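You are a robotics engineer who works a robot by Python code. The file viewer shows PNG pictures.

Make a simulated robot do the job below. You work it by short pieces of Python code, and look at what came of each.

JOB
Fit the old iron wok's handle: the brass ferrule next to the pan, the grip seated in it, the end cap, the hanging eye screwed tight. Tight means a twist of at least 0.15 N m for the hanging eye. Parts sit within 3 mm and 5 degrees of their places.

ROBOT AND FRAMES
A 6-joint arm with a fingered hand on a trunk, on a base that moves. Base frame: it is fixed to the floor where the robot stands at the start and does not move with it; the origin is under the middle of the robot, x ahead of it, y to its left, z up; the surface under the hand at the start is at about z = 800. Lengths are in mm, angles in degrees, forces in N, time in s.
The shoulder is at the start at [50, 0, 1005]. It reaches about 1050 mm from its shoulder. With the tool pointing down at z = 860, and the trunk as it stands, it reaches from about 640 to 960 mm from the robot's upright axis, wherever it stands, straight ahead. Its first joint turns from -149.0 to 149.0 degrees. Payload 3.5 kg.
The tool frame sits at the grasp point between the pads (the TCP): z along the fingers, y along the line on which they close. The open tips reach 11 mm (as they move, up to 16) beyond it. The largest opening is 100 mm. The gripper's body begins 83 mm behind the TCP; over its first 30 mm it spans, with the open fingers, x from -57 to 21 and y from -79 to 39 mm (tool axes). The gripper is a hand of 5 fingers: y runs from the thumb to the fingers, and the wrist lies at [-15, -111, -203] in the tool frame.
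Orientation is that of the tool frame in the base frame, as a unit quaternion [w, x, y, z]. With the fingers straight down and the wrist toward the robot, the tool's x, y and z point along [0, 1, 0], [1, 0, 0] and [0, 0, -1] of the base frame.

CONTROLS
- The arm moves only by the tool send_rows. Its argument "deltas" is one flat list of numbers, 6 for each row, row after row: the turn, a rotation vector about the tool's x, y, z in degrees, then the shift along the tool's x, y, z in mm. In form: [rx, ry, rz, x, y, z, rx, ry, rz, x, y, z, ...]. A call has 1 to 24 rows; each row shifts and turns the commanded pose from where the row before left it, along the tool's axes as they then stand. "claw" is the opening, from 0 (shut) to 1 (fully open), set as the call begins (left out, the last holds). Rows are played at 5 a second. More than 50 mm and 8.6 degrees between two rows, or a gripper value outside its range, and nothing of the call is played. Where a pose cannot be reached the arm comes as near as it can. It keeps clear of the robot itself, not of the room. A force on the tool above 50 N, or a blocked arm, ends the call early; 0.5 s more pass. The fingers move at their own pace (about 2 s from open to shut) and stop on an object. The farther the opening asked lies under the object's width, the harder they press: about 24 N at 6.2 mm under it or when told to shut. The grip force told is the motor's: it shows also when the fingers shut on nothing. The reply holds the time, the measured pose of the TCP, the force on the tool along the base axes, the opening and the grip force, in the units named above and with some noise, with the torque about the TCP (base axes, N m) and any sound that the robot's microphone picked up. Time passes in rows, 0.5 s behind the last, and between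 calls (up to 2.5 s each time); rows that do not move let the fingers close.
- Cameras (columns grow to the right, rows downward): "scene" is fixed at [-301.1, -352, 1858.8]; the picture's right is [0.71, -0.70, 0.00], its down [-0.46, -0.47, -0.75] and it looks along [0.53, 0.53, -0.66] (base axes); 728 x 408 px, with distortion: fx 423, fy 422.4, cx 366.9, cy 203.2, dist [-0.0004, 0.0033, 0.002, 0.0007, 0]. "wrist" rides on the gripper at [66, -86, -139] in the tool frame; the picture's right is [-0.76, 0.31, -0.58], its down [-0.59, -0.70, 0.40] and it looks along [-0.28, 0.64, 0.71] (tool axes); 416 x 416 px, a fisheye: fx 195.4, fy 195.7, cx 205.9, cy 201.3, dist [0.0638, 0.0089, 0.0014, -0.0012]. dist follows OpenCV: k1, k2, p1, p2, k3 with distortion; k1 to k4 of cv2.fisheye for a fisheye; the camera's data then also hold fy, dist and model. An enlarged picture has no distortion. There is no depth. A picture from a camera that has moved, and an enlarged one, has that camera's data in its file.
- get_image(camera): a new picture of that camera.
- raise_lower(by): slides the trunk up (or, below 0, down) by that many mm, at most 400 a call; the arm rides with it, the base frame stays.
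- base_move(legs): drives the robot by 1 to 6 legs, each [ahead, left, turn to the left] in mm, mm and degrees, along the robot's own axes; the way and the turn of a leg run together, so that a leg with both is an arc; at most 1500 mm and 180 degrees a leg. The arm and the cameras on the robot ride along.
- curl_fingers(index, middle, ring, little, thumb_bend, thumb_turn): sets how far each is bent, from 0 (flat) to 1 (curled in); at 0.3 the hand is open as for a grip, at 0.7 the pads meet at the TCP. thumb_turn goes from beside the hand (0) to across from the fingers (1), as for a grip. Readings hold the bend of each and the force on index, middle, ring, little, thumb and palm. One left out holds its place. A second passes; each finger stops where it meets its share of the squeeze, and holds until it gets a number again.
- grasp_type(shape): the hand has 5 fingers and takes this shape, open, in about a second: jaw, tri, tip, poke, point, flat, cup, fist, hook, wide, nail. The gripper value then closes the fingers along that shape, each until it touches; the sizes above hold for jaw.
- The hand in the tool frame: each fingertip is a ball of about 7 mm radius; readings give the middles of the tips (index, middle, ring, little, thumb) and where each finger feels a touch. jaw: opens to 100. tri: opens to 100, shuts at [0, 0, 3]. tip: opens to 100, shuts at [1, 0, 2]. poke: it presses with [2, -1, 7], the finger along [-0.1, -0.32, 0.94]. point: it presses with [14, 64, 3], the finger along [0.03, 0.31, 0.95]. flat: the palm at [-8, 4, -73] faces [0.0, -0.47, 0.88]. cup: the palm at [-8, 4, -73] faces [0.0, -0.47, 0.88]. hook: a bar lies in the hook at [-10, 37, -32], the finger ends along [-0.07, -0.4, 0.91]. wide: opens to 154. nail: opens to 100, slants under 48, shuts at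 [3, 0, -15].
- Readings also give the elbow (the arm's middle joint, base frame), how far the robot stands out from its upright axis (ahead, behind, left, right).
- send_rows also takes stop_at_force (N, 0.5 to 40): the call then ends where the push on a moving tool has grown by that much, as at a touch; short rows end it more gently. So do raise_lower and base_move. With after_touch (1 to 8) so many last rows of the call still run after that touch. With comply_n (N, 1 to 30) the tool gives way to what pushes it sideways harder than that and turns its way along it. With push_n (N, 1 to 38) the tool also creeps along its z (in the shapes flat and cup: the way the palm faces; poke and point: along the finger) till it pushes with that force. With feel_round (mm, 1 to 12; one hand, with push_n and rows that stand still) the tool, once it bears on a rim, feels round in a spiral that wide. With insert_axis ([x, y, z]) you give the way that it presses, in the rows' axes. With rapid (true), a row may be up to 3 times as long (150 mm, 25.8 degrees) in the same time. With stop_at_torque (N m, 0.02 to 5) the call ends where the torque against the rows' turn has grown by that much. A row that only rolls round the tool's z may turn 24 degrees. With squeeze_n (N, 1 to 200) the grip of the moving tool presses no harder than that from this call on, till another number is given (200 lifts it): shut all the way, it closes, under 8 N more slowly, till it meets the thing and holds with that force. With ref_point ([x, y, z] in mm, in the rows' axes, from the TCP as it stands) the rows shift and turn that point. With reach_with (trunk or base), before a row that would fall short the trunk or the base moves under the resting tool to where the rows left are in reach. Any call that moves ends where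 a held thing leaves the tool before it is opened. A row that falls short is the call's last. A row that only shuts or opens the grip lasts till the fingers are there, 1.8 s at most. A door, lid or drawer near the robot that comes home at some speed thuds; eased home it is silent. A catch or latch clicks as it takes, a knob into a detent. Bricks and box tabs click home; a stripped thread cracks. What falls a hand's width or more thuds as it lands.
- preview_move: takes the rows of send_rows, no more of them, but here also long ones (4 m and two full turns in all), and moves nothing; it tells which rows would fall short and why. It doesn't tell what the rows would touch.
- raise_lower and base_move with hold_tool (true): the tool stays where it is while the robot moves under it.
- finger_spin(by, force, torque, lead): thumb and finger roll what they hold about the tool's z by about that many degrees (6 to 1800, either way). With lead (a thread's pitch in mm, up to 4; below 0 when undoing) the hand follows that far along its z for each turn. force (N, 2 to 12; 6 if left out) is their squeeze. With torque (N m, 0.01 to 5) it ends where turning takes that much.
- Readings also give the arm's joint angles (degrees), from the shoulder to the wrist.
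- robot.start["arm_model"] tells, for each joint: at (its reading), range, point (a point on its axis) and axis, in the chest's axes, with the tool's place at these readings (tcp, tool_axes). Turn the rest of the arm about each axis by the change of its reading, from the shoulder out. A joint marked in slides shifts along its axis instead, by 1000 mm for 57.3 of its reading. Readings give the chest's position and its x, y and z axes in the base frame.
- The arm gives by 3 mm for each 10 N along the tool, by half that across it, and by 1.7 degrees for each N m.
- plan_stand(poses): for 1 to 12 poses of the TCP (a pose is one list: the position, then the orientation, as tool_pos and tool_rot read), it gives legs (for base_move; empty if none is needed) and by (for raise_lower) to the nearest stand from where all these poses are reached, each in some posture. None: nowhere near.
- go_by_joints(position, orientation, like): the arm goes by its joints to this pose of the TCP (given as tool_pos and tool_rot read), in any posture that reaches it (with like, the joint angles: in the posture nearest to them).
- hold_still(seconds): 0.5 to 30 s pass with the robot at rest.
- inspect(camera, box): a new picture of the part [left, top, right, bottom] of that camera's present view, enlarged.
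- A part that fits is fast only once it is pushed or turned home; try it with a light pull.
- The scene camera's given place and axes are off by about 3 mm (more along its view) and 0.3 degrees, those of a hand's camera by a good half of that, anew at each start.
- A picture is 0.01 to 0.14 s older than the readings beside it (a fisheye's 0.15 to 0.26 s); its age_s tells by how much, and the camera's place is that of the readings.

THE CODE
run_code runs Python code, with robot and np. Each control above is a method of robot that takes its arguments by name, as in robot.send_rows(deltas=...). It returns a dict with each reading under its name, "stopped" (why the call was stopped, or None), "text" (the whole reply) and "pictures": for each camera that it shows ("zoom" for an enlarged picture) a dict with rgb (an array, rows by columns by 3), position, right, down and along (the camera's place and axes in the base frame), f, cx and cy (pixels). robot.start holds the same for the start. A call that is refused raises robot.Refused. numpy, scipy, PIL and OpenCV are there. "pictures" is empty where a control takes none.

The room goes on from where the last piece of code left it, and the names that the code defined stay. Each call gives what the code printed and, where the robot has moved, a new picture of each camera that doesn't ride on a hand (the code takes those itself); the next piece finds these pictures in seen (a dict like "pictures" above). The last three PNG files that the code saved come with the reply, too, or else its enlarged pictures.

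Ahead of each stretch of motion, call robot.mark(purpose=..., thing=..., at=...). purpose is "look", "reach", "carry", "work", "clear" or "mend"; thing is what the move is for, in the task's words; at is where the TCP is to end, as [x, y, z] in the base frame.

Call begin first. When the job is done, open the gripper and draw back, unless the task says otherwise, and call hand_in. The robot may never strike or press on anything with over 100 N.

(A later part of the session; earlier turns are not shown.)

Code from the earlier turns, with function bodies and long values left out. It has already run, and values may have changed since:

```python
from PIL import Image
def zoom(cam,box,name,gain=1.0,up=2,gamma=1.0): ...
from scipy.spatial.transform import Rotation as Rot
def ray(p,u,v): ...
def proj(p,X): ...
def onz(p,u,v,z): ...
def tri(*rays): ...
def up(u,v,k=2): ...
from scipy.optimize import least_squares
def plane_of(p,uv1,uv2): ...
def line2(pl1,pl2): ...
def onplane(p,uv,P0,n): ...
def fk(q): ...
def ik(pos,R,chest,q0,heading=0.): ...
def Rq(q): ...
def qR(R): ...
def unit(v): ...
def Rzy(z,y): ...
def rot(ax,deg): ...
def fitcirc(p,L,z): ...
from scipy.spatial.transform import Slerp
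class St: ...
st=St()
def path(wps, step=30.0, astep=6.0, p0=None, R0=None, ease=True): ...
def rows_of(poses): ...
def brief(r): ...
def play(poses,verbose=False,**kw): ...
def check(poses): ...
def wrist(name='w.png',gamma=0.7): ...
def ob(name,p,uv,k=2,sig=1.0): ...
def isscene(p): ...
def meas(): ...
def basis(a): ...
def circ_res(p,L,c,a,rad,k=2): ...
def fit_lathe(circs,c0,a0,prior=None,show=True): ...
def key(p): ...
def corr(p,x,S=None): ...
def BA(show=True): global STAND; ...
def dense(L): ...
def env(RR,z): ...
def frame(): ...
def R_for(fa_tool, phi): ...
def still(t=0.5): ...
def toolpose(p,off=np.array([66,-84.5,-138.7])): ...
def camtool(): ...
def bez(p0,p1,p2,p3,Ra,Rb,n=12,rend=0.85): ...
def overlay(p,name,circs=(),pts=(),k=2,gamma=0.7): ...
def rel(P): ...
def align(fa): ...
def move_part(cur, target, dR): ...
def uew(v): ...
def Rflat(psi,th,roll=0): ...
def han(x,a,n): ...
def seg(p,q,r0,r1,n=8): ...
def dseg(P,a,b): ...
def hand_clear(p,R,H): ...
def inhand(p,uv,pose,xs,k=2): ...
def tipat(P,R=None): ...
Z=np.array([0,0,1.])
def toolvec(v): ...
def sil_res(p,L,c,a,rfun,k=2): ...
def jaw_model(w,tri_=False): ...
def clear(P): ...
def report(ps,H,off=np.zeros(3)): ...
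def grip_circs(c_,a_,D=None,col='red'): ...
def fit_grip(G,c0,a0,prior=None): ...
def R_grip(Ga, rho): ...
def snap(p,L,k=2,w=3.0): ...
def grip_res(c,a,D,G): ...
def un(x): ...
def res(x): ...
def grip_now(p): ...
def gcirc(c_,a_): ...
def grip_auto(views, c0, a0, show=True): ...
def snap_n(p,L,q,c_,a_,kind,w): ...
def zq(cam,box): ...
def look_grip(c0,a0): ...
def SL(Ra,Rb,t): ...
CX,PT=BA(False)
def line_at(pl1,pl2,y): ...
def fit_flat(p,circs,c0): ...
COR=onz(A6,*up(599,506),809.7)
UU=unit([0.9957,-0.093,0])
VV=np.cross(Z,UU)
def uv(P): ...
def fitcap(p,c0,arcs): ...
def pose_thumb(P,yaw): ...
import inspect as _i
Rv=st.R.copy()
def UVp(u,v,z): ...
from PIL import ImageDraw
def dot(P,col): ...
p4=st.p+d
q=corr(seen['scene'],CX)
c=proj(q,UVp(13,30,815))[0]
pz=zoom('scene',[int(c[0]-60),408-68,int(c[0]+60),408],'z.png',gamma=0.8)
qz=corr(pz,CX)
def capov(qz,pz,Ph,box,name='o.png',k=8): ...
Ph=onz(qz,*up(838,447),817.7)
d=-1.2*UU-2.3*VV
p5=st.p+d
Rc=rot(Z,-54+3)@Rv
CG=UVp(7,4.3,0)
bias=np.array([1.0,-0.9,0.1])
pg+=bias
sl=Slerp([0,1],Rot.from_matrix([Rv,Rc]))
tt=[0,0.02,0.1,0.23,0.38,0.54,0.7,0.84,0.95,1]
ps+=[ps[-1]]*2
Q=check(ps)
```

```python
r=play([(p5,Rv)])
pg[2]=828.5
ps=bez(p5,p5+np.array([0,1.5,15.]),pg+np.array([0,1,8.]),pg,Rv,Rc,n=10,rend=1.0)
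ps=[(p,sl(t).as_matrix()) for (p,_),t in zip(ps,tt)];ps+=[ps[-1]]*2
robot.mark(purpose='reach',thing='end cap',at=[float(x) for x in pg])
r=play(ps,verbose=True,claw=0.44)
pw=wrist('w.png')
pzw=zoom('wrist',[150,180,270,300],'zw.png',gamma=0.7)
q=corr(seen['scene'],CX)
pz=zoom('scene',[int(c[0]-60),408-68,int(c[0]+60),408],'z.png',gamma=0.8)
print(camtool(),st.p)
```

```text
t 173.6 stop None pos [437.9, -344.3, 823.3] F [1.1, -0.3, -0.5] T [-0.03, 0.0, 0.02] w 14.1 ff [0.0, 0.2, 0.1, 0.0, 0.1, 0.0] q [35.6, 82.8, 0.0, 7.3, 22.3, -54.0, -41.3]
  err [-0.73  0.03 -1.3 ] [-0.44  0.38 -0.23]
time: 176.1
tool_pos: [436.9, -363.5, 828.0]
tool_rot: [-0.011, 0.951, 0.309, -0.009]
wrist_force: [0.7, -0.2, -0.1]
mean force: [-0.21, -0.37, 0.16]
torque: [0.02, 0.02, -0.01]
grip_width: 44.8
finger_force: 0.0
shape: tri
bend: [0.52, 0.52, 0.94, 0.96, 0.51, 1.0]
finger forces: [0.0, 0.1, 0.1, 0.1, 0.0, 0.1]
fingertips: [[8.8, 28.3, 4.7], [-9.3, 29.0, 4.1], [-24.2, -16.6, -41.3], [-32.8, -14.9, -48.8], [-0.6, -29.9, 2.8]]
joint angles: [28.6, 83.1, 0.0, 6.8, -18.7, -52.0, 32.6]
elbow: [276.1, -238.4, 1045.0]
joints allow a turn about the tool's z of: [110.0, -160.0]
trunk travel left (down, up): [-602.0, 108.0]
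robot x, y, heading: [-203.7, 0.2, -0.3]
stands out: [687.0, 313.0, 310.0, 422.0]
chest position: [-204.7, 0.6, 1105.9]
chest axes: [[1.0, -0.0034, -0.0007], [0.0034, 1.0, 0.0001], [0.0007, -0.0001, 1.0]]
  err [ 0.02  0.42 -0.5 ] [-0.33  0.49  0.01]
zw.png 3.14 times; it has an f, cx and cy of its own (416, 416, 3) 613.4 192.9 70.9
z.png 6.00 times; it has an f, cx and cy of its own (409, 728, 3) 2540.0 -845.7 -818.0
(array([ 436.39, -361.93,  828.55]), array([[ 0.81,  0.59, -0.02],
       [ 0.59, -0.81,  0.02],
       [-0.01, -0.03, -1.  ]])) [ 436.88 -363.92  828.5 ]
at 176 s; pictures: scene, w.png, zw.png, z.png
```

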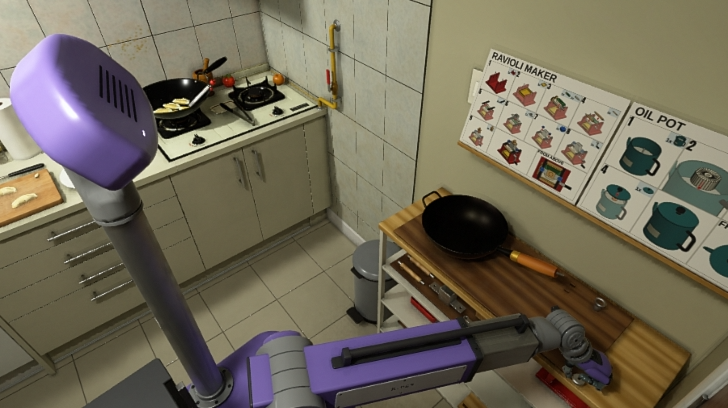

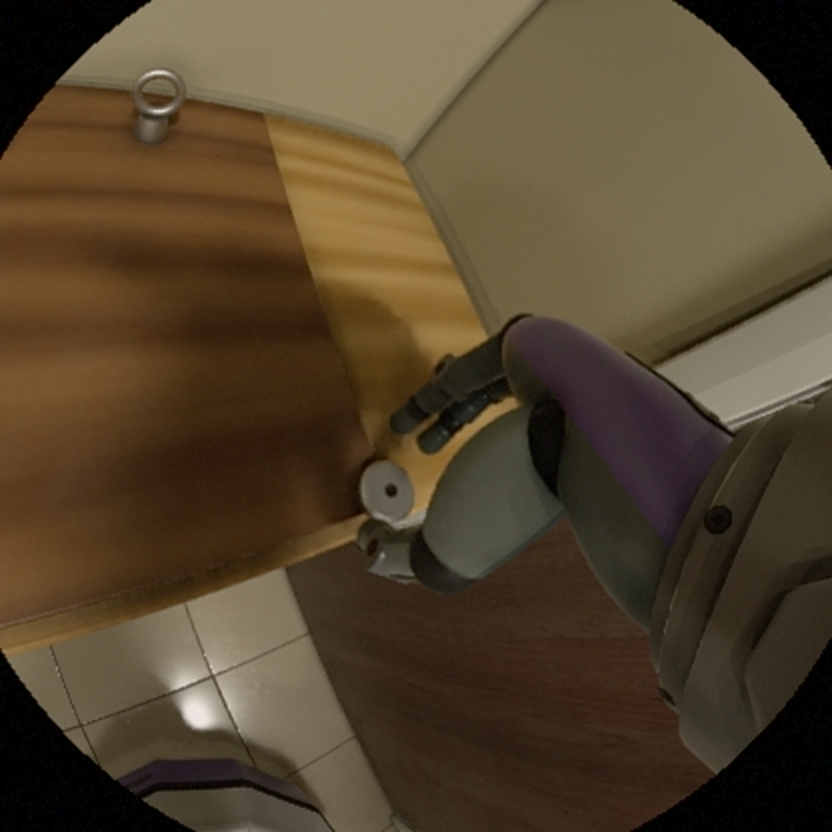

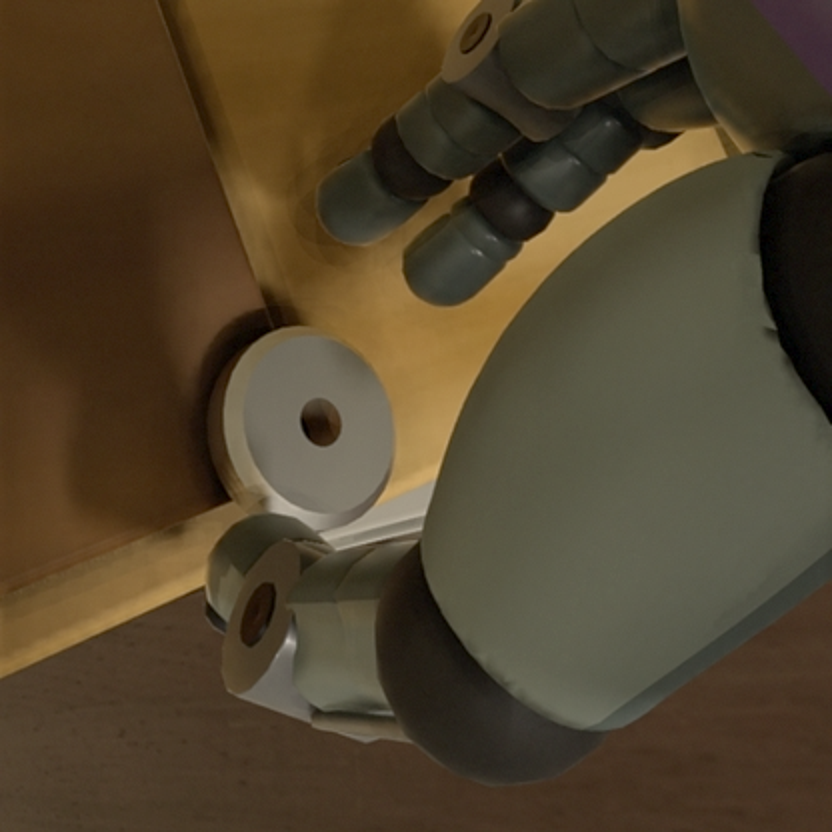

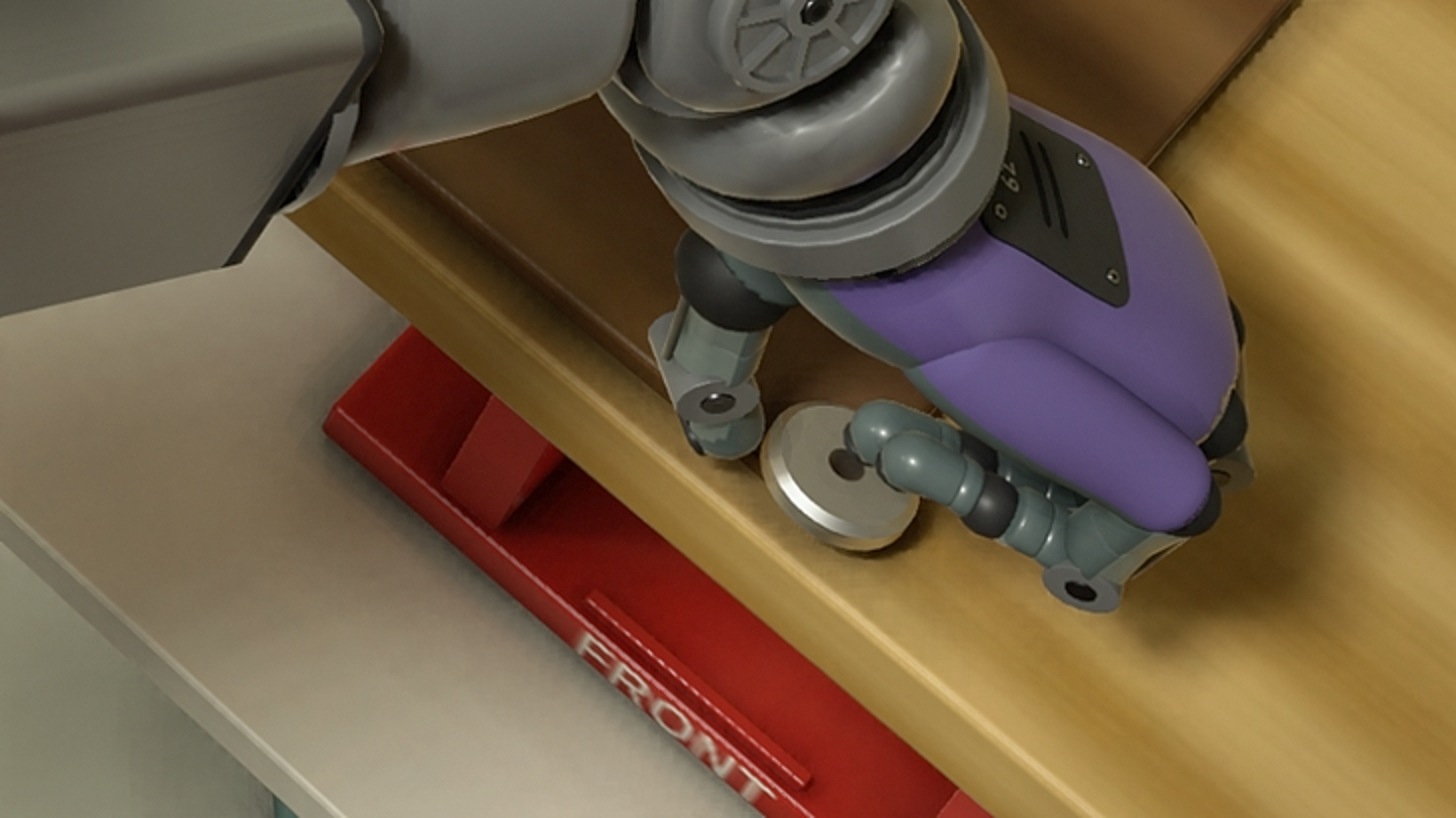

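```python
qz=corr(pz,CX);qw=corr(pzw,CX)
Ps=onz(qz,*up(846,463.5),817.7);Pw=onz(qw,*up(321,422),817.7)
print('scene',Ps,uv(Ps),'wrist',Pw,uv(Pw))
pt,Rt=camtool()
print('cap in tool',Rt.T@(Pw-pt))
tips=[pt+Rt@np.array(t) for t in st.r['fingertips']]
for n,i in (('index',0),('middle',1),('thumb',4)): print(n,uv(tips[i]),tips[i][2])
def ov2(q,pz,Ph,box,name,k,tips):
    im=Image.fromarray(((pz['rgb']/255.)**0.7*255).astype(np.uint8)).crop(box);im=im.resize((im.width*k,im.height*k),Image.BICUBIC)
    d=ImageDraw.Draw(im)
    def dot(P,col):
        for x,y in proj(q,np.atleast_2d(P)):
            X,Y=(x+0.5-box[0])*k-0.5,(y+0.5-box[1])*k-0.5;d.ellipse([X-1.2,Y-1.2,X+1.2,Y+1.2],fill=col)
    t=np.linspace(0,2*np.pi,61);C=np.stack([np.cos(t),np.sin(t),0*t],1)
    dot(Ph+12.9*C,'red');dot(Ph+15*C-2.1*Z,'lime');dot(Ph+15*C-7.3*Z,'cyan');dot(Ph+3.55*C,'red')
    for s in np.arange(0,70,2.): dot(COR+s*UU,'yellow');dot(COR+s*VV,'yellow')
    for T in tips:
        a,b=basis((T-q['position'])/np.linalg.norm(T-q['position']));dot(T+7*(np.outer(np.cos(t),a)+np.outer(np.sin(t),b)),'magenta')
    im.save(name)
ov2(qw,pzw,Pw,(60,60,280,340),'o1.png',4,[tips[i] for i in (0,1,4)])
ov2(qz,pz,Ps,(310,150,530,310),'o2.png',5,[tips[i] for i in (0,1,4)])
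```

```text
scene [ 433.85 -361.2   817.7 ] [6.47 4.04] wrist [ 433.87 -359.87  817.7 ] [6.36 5.37]
cap in tool [-0.74 -2.83 10.94]
index [ 34.2  -11.85] 822.9566194098561
middle [ 21.07 -24.31] 823.6831896620325
thumb [-11.16  25.68] 826.6212046899745
at 176 s; pictures: o1.png, o2.png
```

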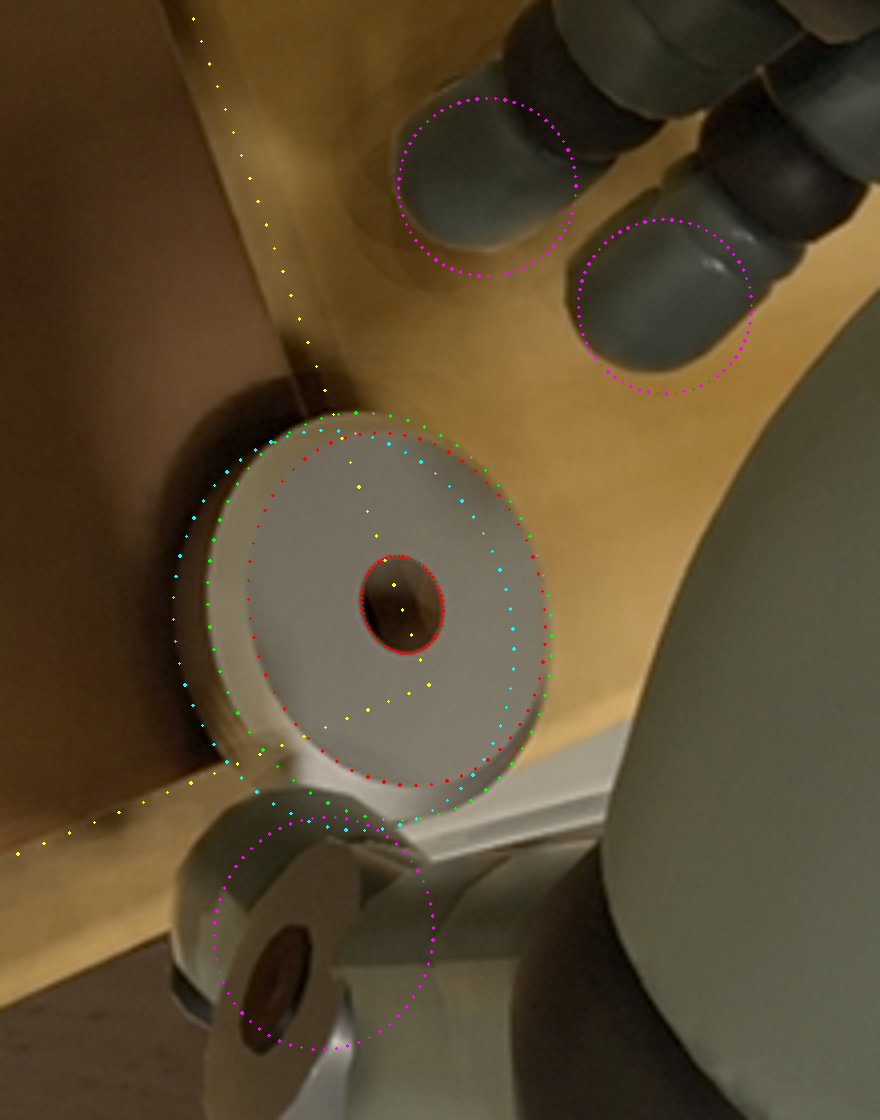

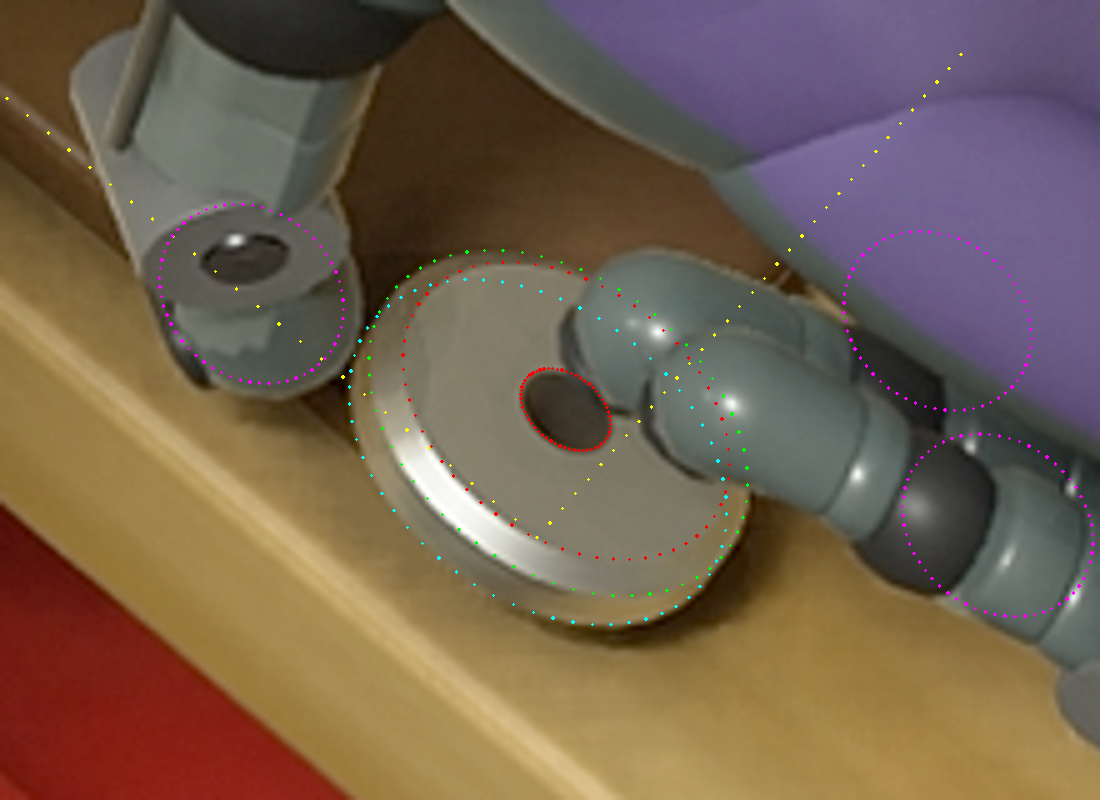

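```python
pg2=st.p+Rc@np.array([-0.5,-2.8,0]);pg2[2]=817.6
robot.mark(purpose='reach',thing='end cap',at=[float(x) for x in pg2])
ps=path([(pg2,Rc)],step=4,ease=False);ps+=[ps[-1]]*2
r=play(ps,stop_at_force=4)
pzw=zoom('wrist',[150,180,270,300],'zw.png',gamma=0.7)
pz=zoom('scene',[int(c[0]-60),408-68,int(c[0]+60),408],'z.png',gamma=0.8)
qz=corr(pz,CX);qw=corr(pzw,CX)
pt,Rt=camtool();print(pt,st.p)
tips=[pt+Rt@np.array(t) for t in st.r['fingertips']]
for n,i in (('index',0),('middle',1),('thumb',4)): print(n,uv(tips[i]),tips[i][2])
ov2(qw,pzw,Pw,(60,60,280,340),'o1.png',4,[tips[i] for i in (0,1,4)])
ov2(qz,pz,Ps,(310,150,530,310),'o2.png',5,[tips[i] for i in (0,1,4)])
```

```text
t 177.3 stop None pos [434.6, -361.3, 816.2] F [0.1, -0.3, -1.3] T [-0.06, 0.0, 0.0] w 44.8 ff [0.0, 0.0, 0.0, 0.0, 0.0, 0.1] q [28.5, 82.0, 0.0, 6.7, -19.1, -51.0, 33.1]
  err [-0.23  0.65 -1.4 ] [-0.22  0.52  0.01]
zw.png 3.14 times; it has an f, cx and cy of its own (416, 416, 3) 613.4 192.9 70.9
z.png 6.00 times; it has an f, cx and cy of its own (409, 728, 3) 2540.0 -845.7 -818.0
[ 435.41 -360.48  817.9 ] [ 434.83 -361.95  817.6 ]
index [ 33.1  -10.48] 812.358929350237
middle [ 19.98 -22.96] 813.1107391812325
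thumb [-12.29  27.01] 815.9152641621862
at 177 s; pictures: scene, z.png, o1.png, o2.png
```

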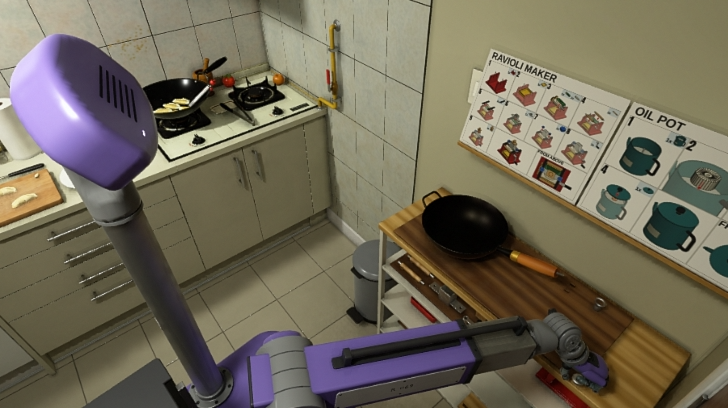

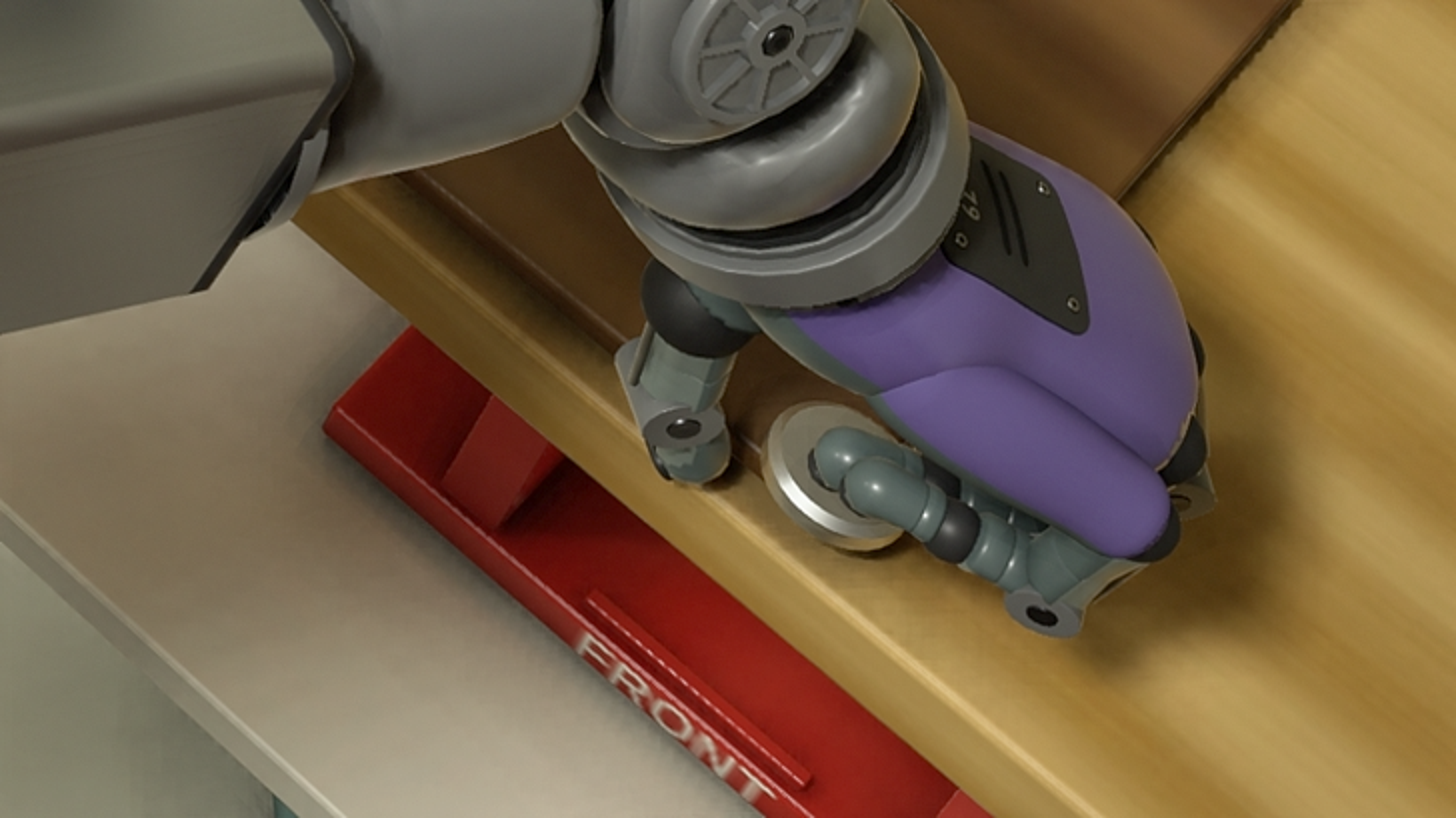

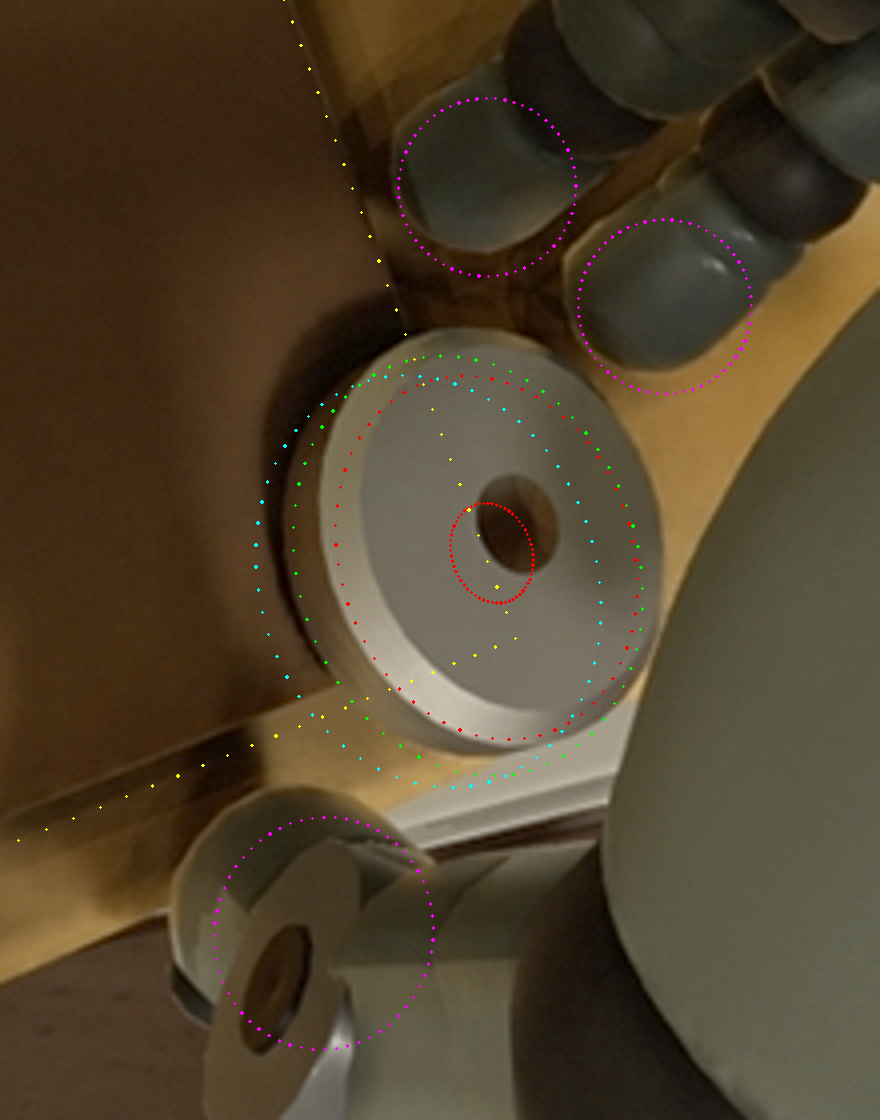

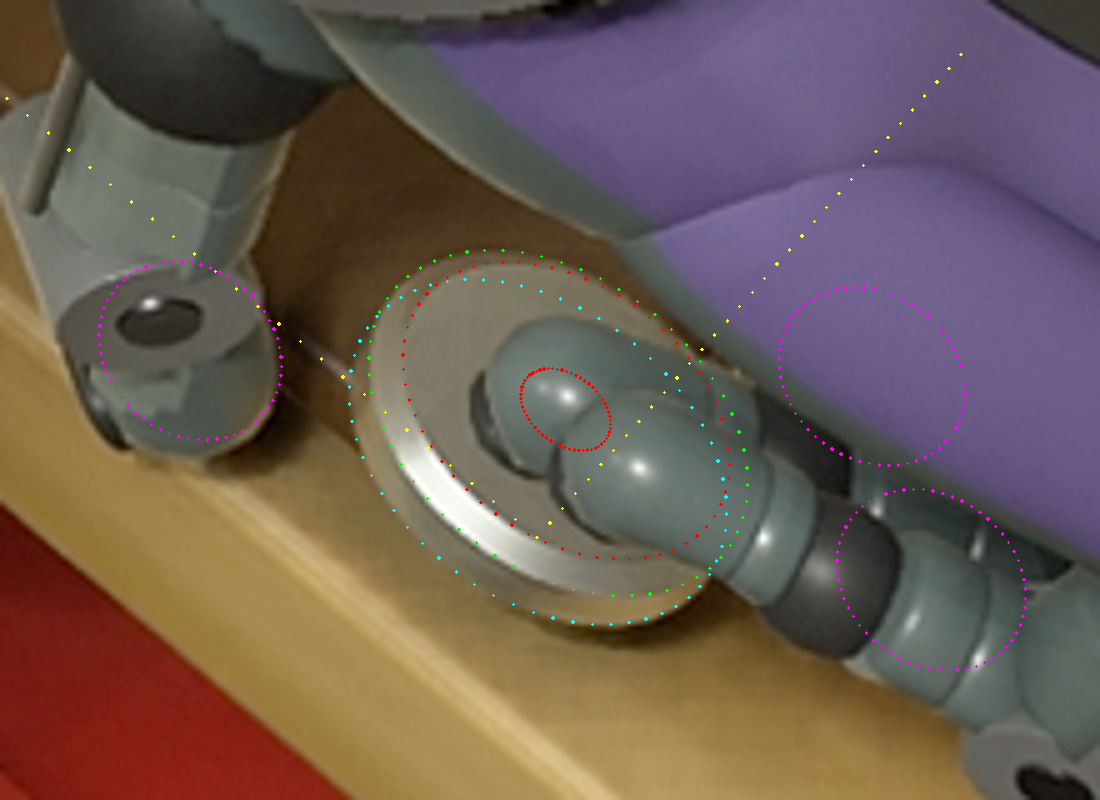

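```python
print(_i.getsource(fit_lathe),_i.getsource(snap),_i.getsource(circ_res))
f4=lambda L:[((x+0.5)/4-0.5+60,(y+0.5)/4-0.5+60) for x,y in L]
top=f4([(361,500),(366,450),(385,400),(420,368),(368,560),(385,610),(415,660),(455,693),(500,711),(545,713)])
rim=f4([(319,500),(325,440),(345,390),(385,348),(440,329),(500,333),(560,363),(610,410),(645,475),(662,550),(658,620),(632,685),(580,730),(500,745),(440,725),(385,680),(345,615),(325,555)])
hole=f4([(476,515),(487,485),(510,473),(540,487),(558,530),(548,563),(525,574),(495,560)])
pt,Rt=toolpose(pzw)
def res(x):
    return circ_res(qw,top,x,Z,12.9)+circ_res(qw,rim,x-2.1*Z,Z,15)+circ_res(qw,hole,x,Z,3.55)
f=least_squares(res,Pw);print(f.x,np.sqrt(np.mean(f.fun**2)),'tool',Rt.T@(f.x-pt))
tips=[pt+Rt@np.array(t) for t in st.r['fingertips']]
print([round(tips[i][2]-f.x[2],1) for i in (0,1,4)])
ov2(qw,pzw,f.x,(60,60,280,340),'o1.png',4,[tips[i] for i in (0,1,4)])
```

```text
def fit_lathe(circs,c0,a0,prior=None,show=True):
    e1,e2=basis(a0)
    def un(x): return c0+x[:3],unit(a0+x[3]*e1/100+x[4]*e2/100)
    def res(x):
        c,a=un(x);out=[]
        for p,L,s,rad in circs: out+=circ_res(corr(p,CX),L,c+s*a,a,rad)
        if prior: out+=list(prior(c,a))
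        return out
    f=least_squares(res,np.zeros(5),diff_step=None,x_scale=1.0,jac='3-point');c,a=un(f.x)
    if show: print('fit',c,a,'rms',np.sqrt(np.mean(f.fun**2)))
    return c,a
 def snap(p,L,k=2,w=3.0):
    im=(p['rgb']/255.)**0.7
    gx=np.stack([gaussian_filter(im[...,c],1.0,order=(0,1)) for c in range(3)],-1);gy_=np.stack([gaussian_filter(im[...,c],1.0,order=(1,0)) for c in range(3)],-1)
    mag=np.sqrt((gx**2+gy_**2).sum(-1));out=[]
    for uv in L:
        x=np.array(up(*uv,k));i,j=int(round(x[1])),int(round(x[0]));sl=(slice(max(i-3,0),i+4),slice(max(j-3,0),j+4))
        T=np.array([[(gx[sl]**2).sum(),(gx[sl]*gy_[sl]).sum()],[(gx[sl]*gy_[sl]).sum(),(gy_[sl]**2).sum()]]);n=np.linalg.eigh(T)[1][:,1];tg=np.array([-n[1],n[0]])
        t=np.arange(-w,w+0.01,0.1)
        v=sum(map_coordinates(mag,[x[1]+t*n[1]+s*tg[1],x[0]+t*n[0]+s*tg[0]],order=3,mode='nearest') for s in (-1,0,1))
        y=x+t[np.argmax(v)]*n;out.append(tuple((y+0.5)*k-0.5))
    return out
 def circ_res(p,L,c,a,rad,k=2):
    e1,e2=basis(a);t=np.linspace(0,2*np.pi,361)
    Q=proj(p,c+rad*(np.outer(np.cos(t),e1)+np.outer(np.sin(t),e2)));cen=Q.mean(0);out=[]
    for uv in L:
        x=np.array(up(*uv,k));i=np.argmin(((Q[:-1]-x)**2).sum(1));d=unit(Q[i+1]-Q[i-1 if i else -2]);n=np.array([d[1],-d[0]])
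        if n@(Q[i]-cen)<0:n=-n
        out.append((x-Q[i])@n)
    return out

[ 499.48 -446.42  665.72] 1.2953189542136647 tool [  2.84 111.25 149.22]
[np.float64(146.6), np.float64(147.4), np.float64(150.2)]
at 177 s; pictures: o1.png
```

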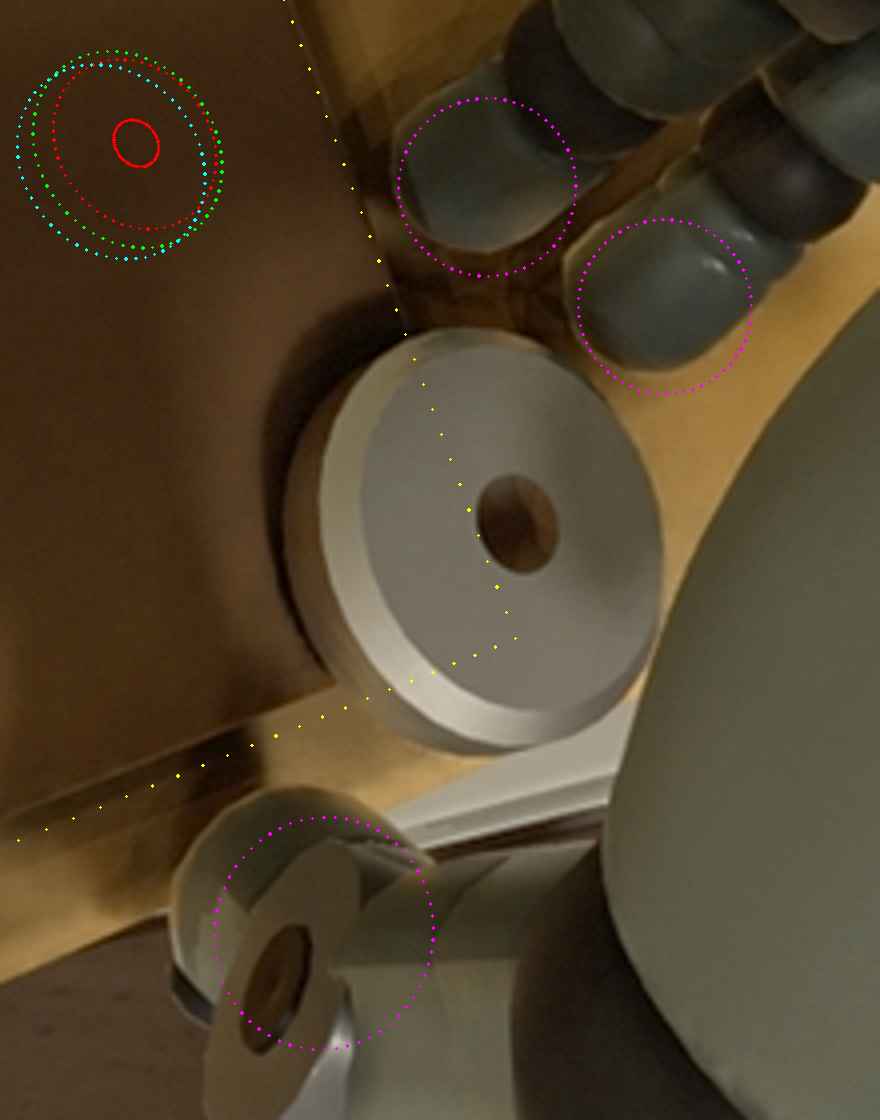

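```python
x2=lambda L:[((x+0.5)*2-0.5,(y+0.5)*2-0.5) for x,y in L]
top2,rim2,hole2=[snap(pzw,x2(L),w=1.5) for L in (top,rim,hole)]
def res(x):
    return circ_res(qw,top2,x,Z,12.9)+circ_res(qw,rim2,x-2.1*Z,Z,15)+circ_res(qw,hole2,x,Z,3.55)
f=least_squares(res,Pw);print(f.x,np.sqrt(np.mean(f.fun**2)),'tool',Rt.T@(f.x-pt))
print([round(tips[i][2]-f.x[2],1) for i in (0,1,4)])
ov2(qw,pzw,f.x,(60,60,280,340),'o1.png',4,[tips[i] for i in (0,1,4)])
```

```text
[ 435.01 -361.19  819.93] 0.42060482065872873 tool [-0.76  0.29 -2.02]
[np.float64(-7.6), np.float64(-6.8), np.float64(-4.0)]
at 177 s; pictures: o1.png
```

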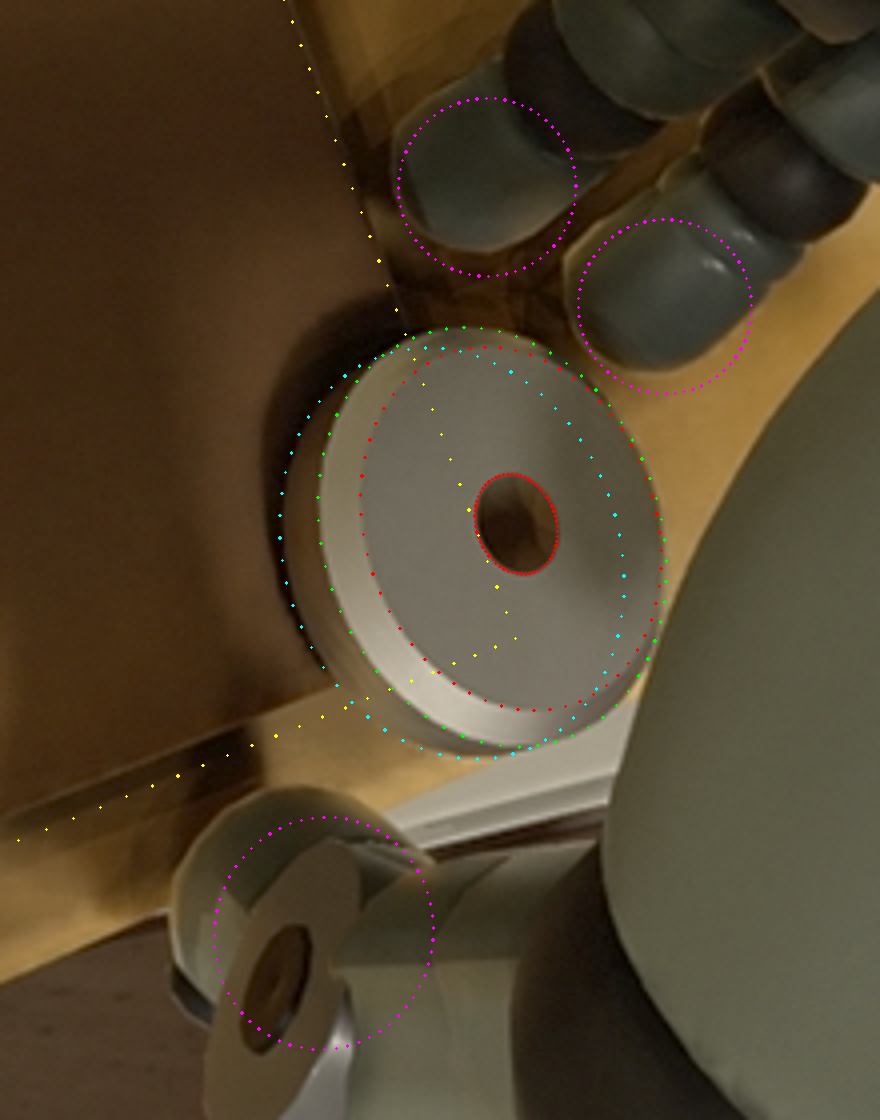

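```python
Rg=Rc@Rot.from_rotvec([np.radians(-1.5),0,0]).as_matrix()
pg3=st.p+np.array([0,0,1.5])
robot.mark(purpose='reach',thing='end cap',at=[float(x) for x in pg3])
r=play([(pg3,Rg)])
r=play([(pg3,Rg)]*2,verbose=True,claw=0,squeeze_n=12)
pzw=zoom('wrist',[150,180,270,300],'zw.png',gamma=0.7)
pz=zoom('scene',[int(c[0]-60),408-68,int(c[0]+60),408],'z.png',gamma=0.8)
```

```text
t 177.9 stop None pos [434.6, -361.2, 818.4] F [0.2, 0.2, -0.6] T [0.03, -0.02, 0.0] w 44.8 ff [0.0, 0.0, 0.1, 0.1, 0.1, 0.1] q [28.3, 81.8, 0.0, 6.4, -20.1, -49.6, 34.0]
  err [-0.23  0.75 -0.7 ] [-0.11  0.33 -0.11]
time: 180.0
tool_pos: [434.6, -361.4, 818.9]
tool_rot: [0.0, 0.951, 0.308, -0.003]
wrist_force: [0.6, -1.2, 1.5]
mean force: [0.22, -0.83, 0.8]
torque: [-0.01, -0.05, 0.0]
grip_width: 24.7
finger_force: 8.0
shape: tri
bend: [0.63, 0.61, 0.99, 1.0, 0.59, 1.0]
finger forces: [4.4, 5.1, 0.1, 0.0, 7.2, 0.1]
fingertips: [[7.9, 16.5, 4.4], [-9.2, 18.0, 3.2], [-22.8, -18.8, -49.4], [-31.3, -18.2, -59.1], [0.2, -19.4, 1.9]]
touch: [[7.6, 14.3, 6.5], [-6.7, 13.1, 2.2], -, -, [0.4, -14.9, 1.9]]
joint angles: [28.4, 81.8, 0.0, 6.4, -20.1, -49.5, 34.1]
elbow: [271.2, -233.4, 1035.7]
joints allow a turn about the tool's z of: [120.0, -160.0]
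trunk travel left (down, up): [-602.0, 108.0]
robot x, y, heading: [-203.7, 0.2, -0.3]
stands out: [683.0, 313.0, 310.0, 414.0]
chest position: [-204.7, 0.6, 1105.9]
chest axes: [[1.0, -0.0033, -0.0006], [0.0033, 1.0, 0.0001], [0.0006, -0.0001, 1.0]]
  err [-0.23  0.55 -0.2 ] [-0.11  0.33 -0.11]
zw.png 3.14 times; it has an f, cx and cy of its own (416, 416, 3) 613.4 192.9 70.9
z.png 6.00 times; it has an f, cx and cy of its own (409, 728, 3) 2540.0 -845.7 -818.0
at 180 s; pictures: scene, zw.png, z.png
```

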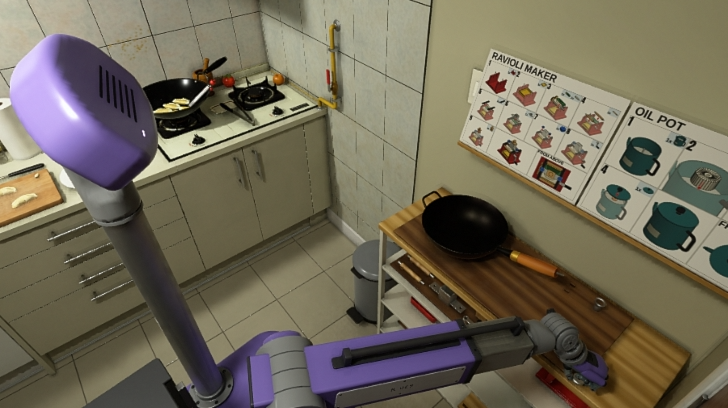

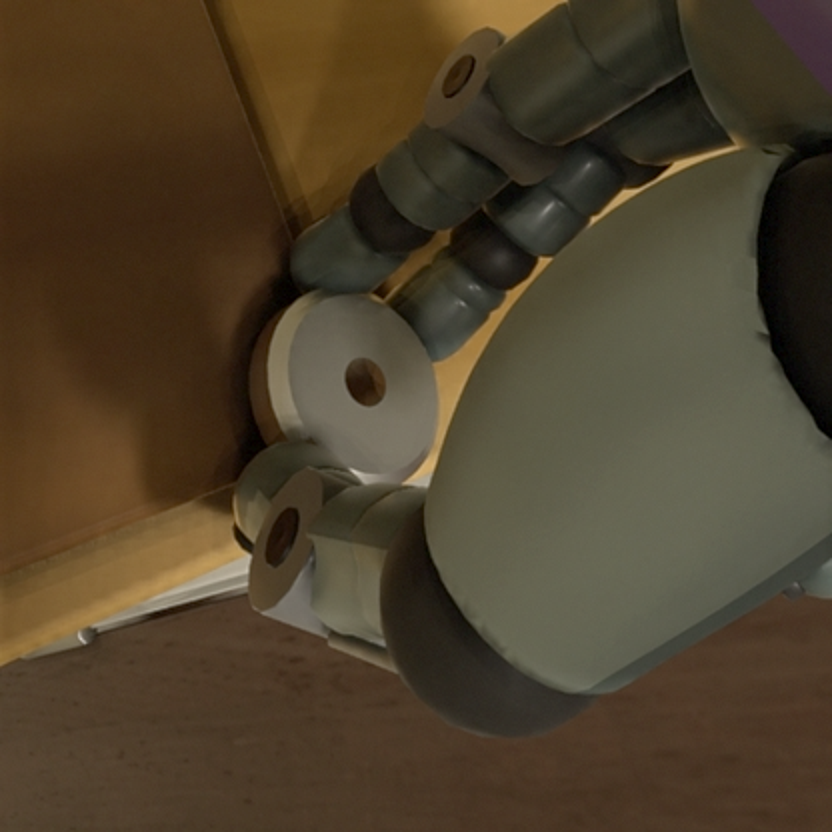

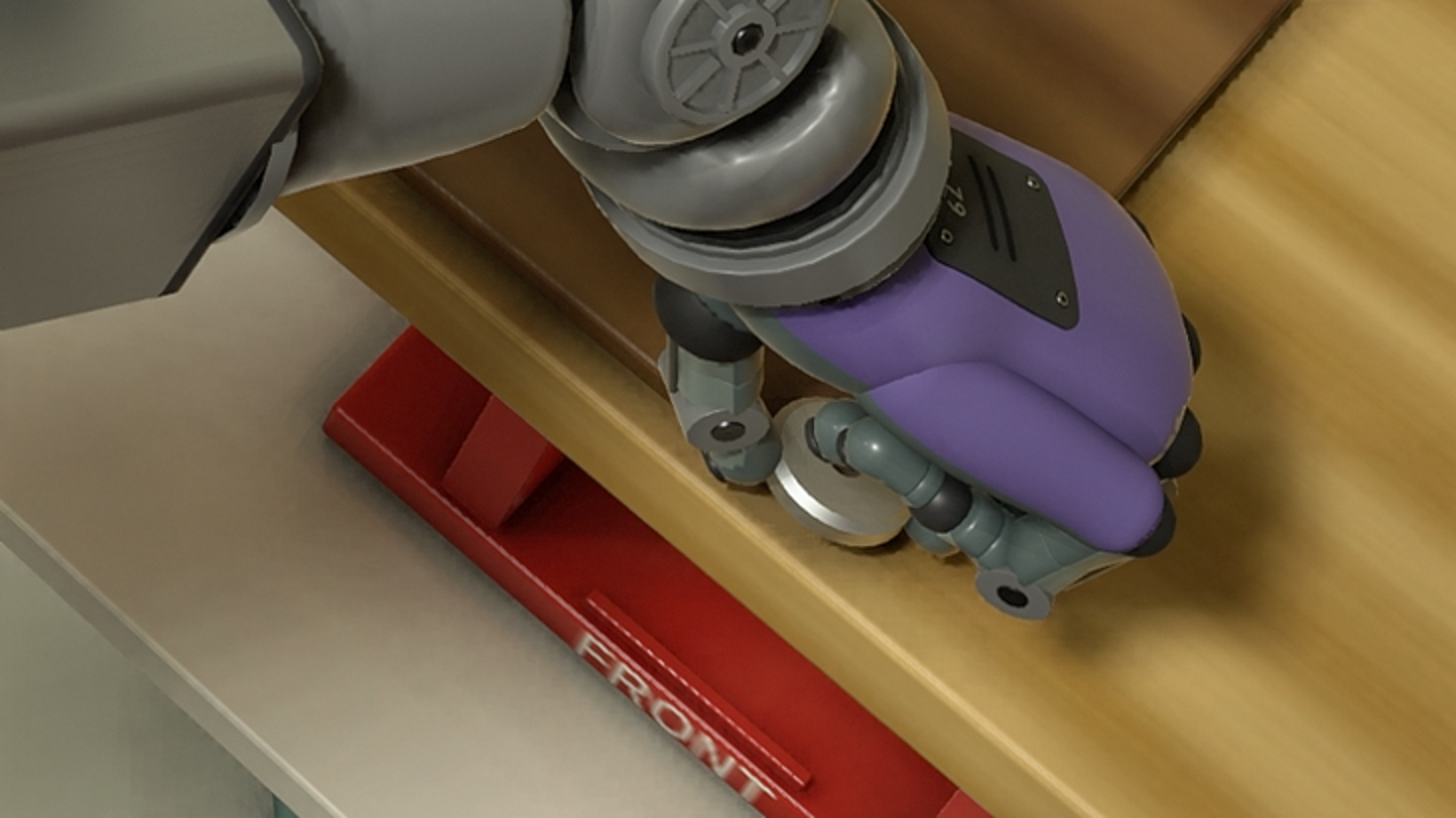

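```python
pl=st.p+22*UU+22*VV;pl[2]=st.p[2]+14
ps=bez(st.p,st.p+np.array([0,0,9.]),st.p+6*UU+6*VV+np.array([0,0,11.]),pl,Rg,Rg,n=5)
robot.mark(purpose='carry',thing='end cap',at=[float(x) for x in pl])
r=play(ps+[ps[-1]],verbose=True)
pzw=zoom('wrist',[170,205,240,275],'zw.png',gamma=0.7)
pz=zoom('scene',[int(c[0]-60),408-68,int(c[0]+60),408],'z.png',gamma=0.8)
```

```text
time: 181.5
tool_pos: [458.1, -341.7, 832.7]
tool_rot: [-0.001, 0.951, 0.309, -0.004]
wrist_force: [-0.4, 0.7, -0.3]
torque: [0.03, 0.01, 0.03]
grip_width: 24.8
finger_force: 9.2
shape: tri
bend: [0.64, 0.62, 1.0, 1.0, 0.59, 1.0]
finger forces: [2.5, 5.1, 0.0, 0.0, 7.4, 0.0]
fingertips: [[7.2, 16.3, 2.3], [-9.2, 18.0, 3.2], [-23.1, -19.8, -54.0], [-31.7, -17.7, -62.7], [0.2, -19.4, 1.9]]
touch: [[6.0, 11.9, 3.1], [-6.0, 13.0, 2.8], -, -, [0.0, -15.3, 1.5]]
joint angles: [25.6, 83.3, 0.0, 7.0, -21.5, -52.0, 36.7]
elbow: [290.8, -217.7, 1049.2]
joints allow a turn about the tool's z of: [110.0, -160.0]
trunk travel left (down, up): [-602.0, 108.0]
robot x, y, heading: [-203.7, 0.2, -0.3]
stands out: [708.0, 313.0, 310.0, 394.0]
chest position: [-204.6, 0.7, 1105.9]
chest axes: [[1.0, -0.0034, -0.0008], [0.0034, 1.0, 0.0], [0.0008, 0.0, 1.0]]
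  err [-0.68  0.39 -0.4 ] [-0.03  0.47  0.  ]
zw.png 5.65 times; it has an f, cx and cy of its own (416, 416, 3) 1104.8 212.9 -20.9
z.png 6.00 times; it has an f, cx and cy of its own (409, 728, 3) 2540.0 -845.7 -818.0
at 182 s; pictures: scene, zw.png, z.png
```

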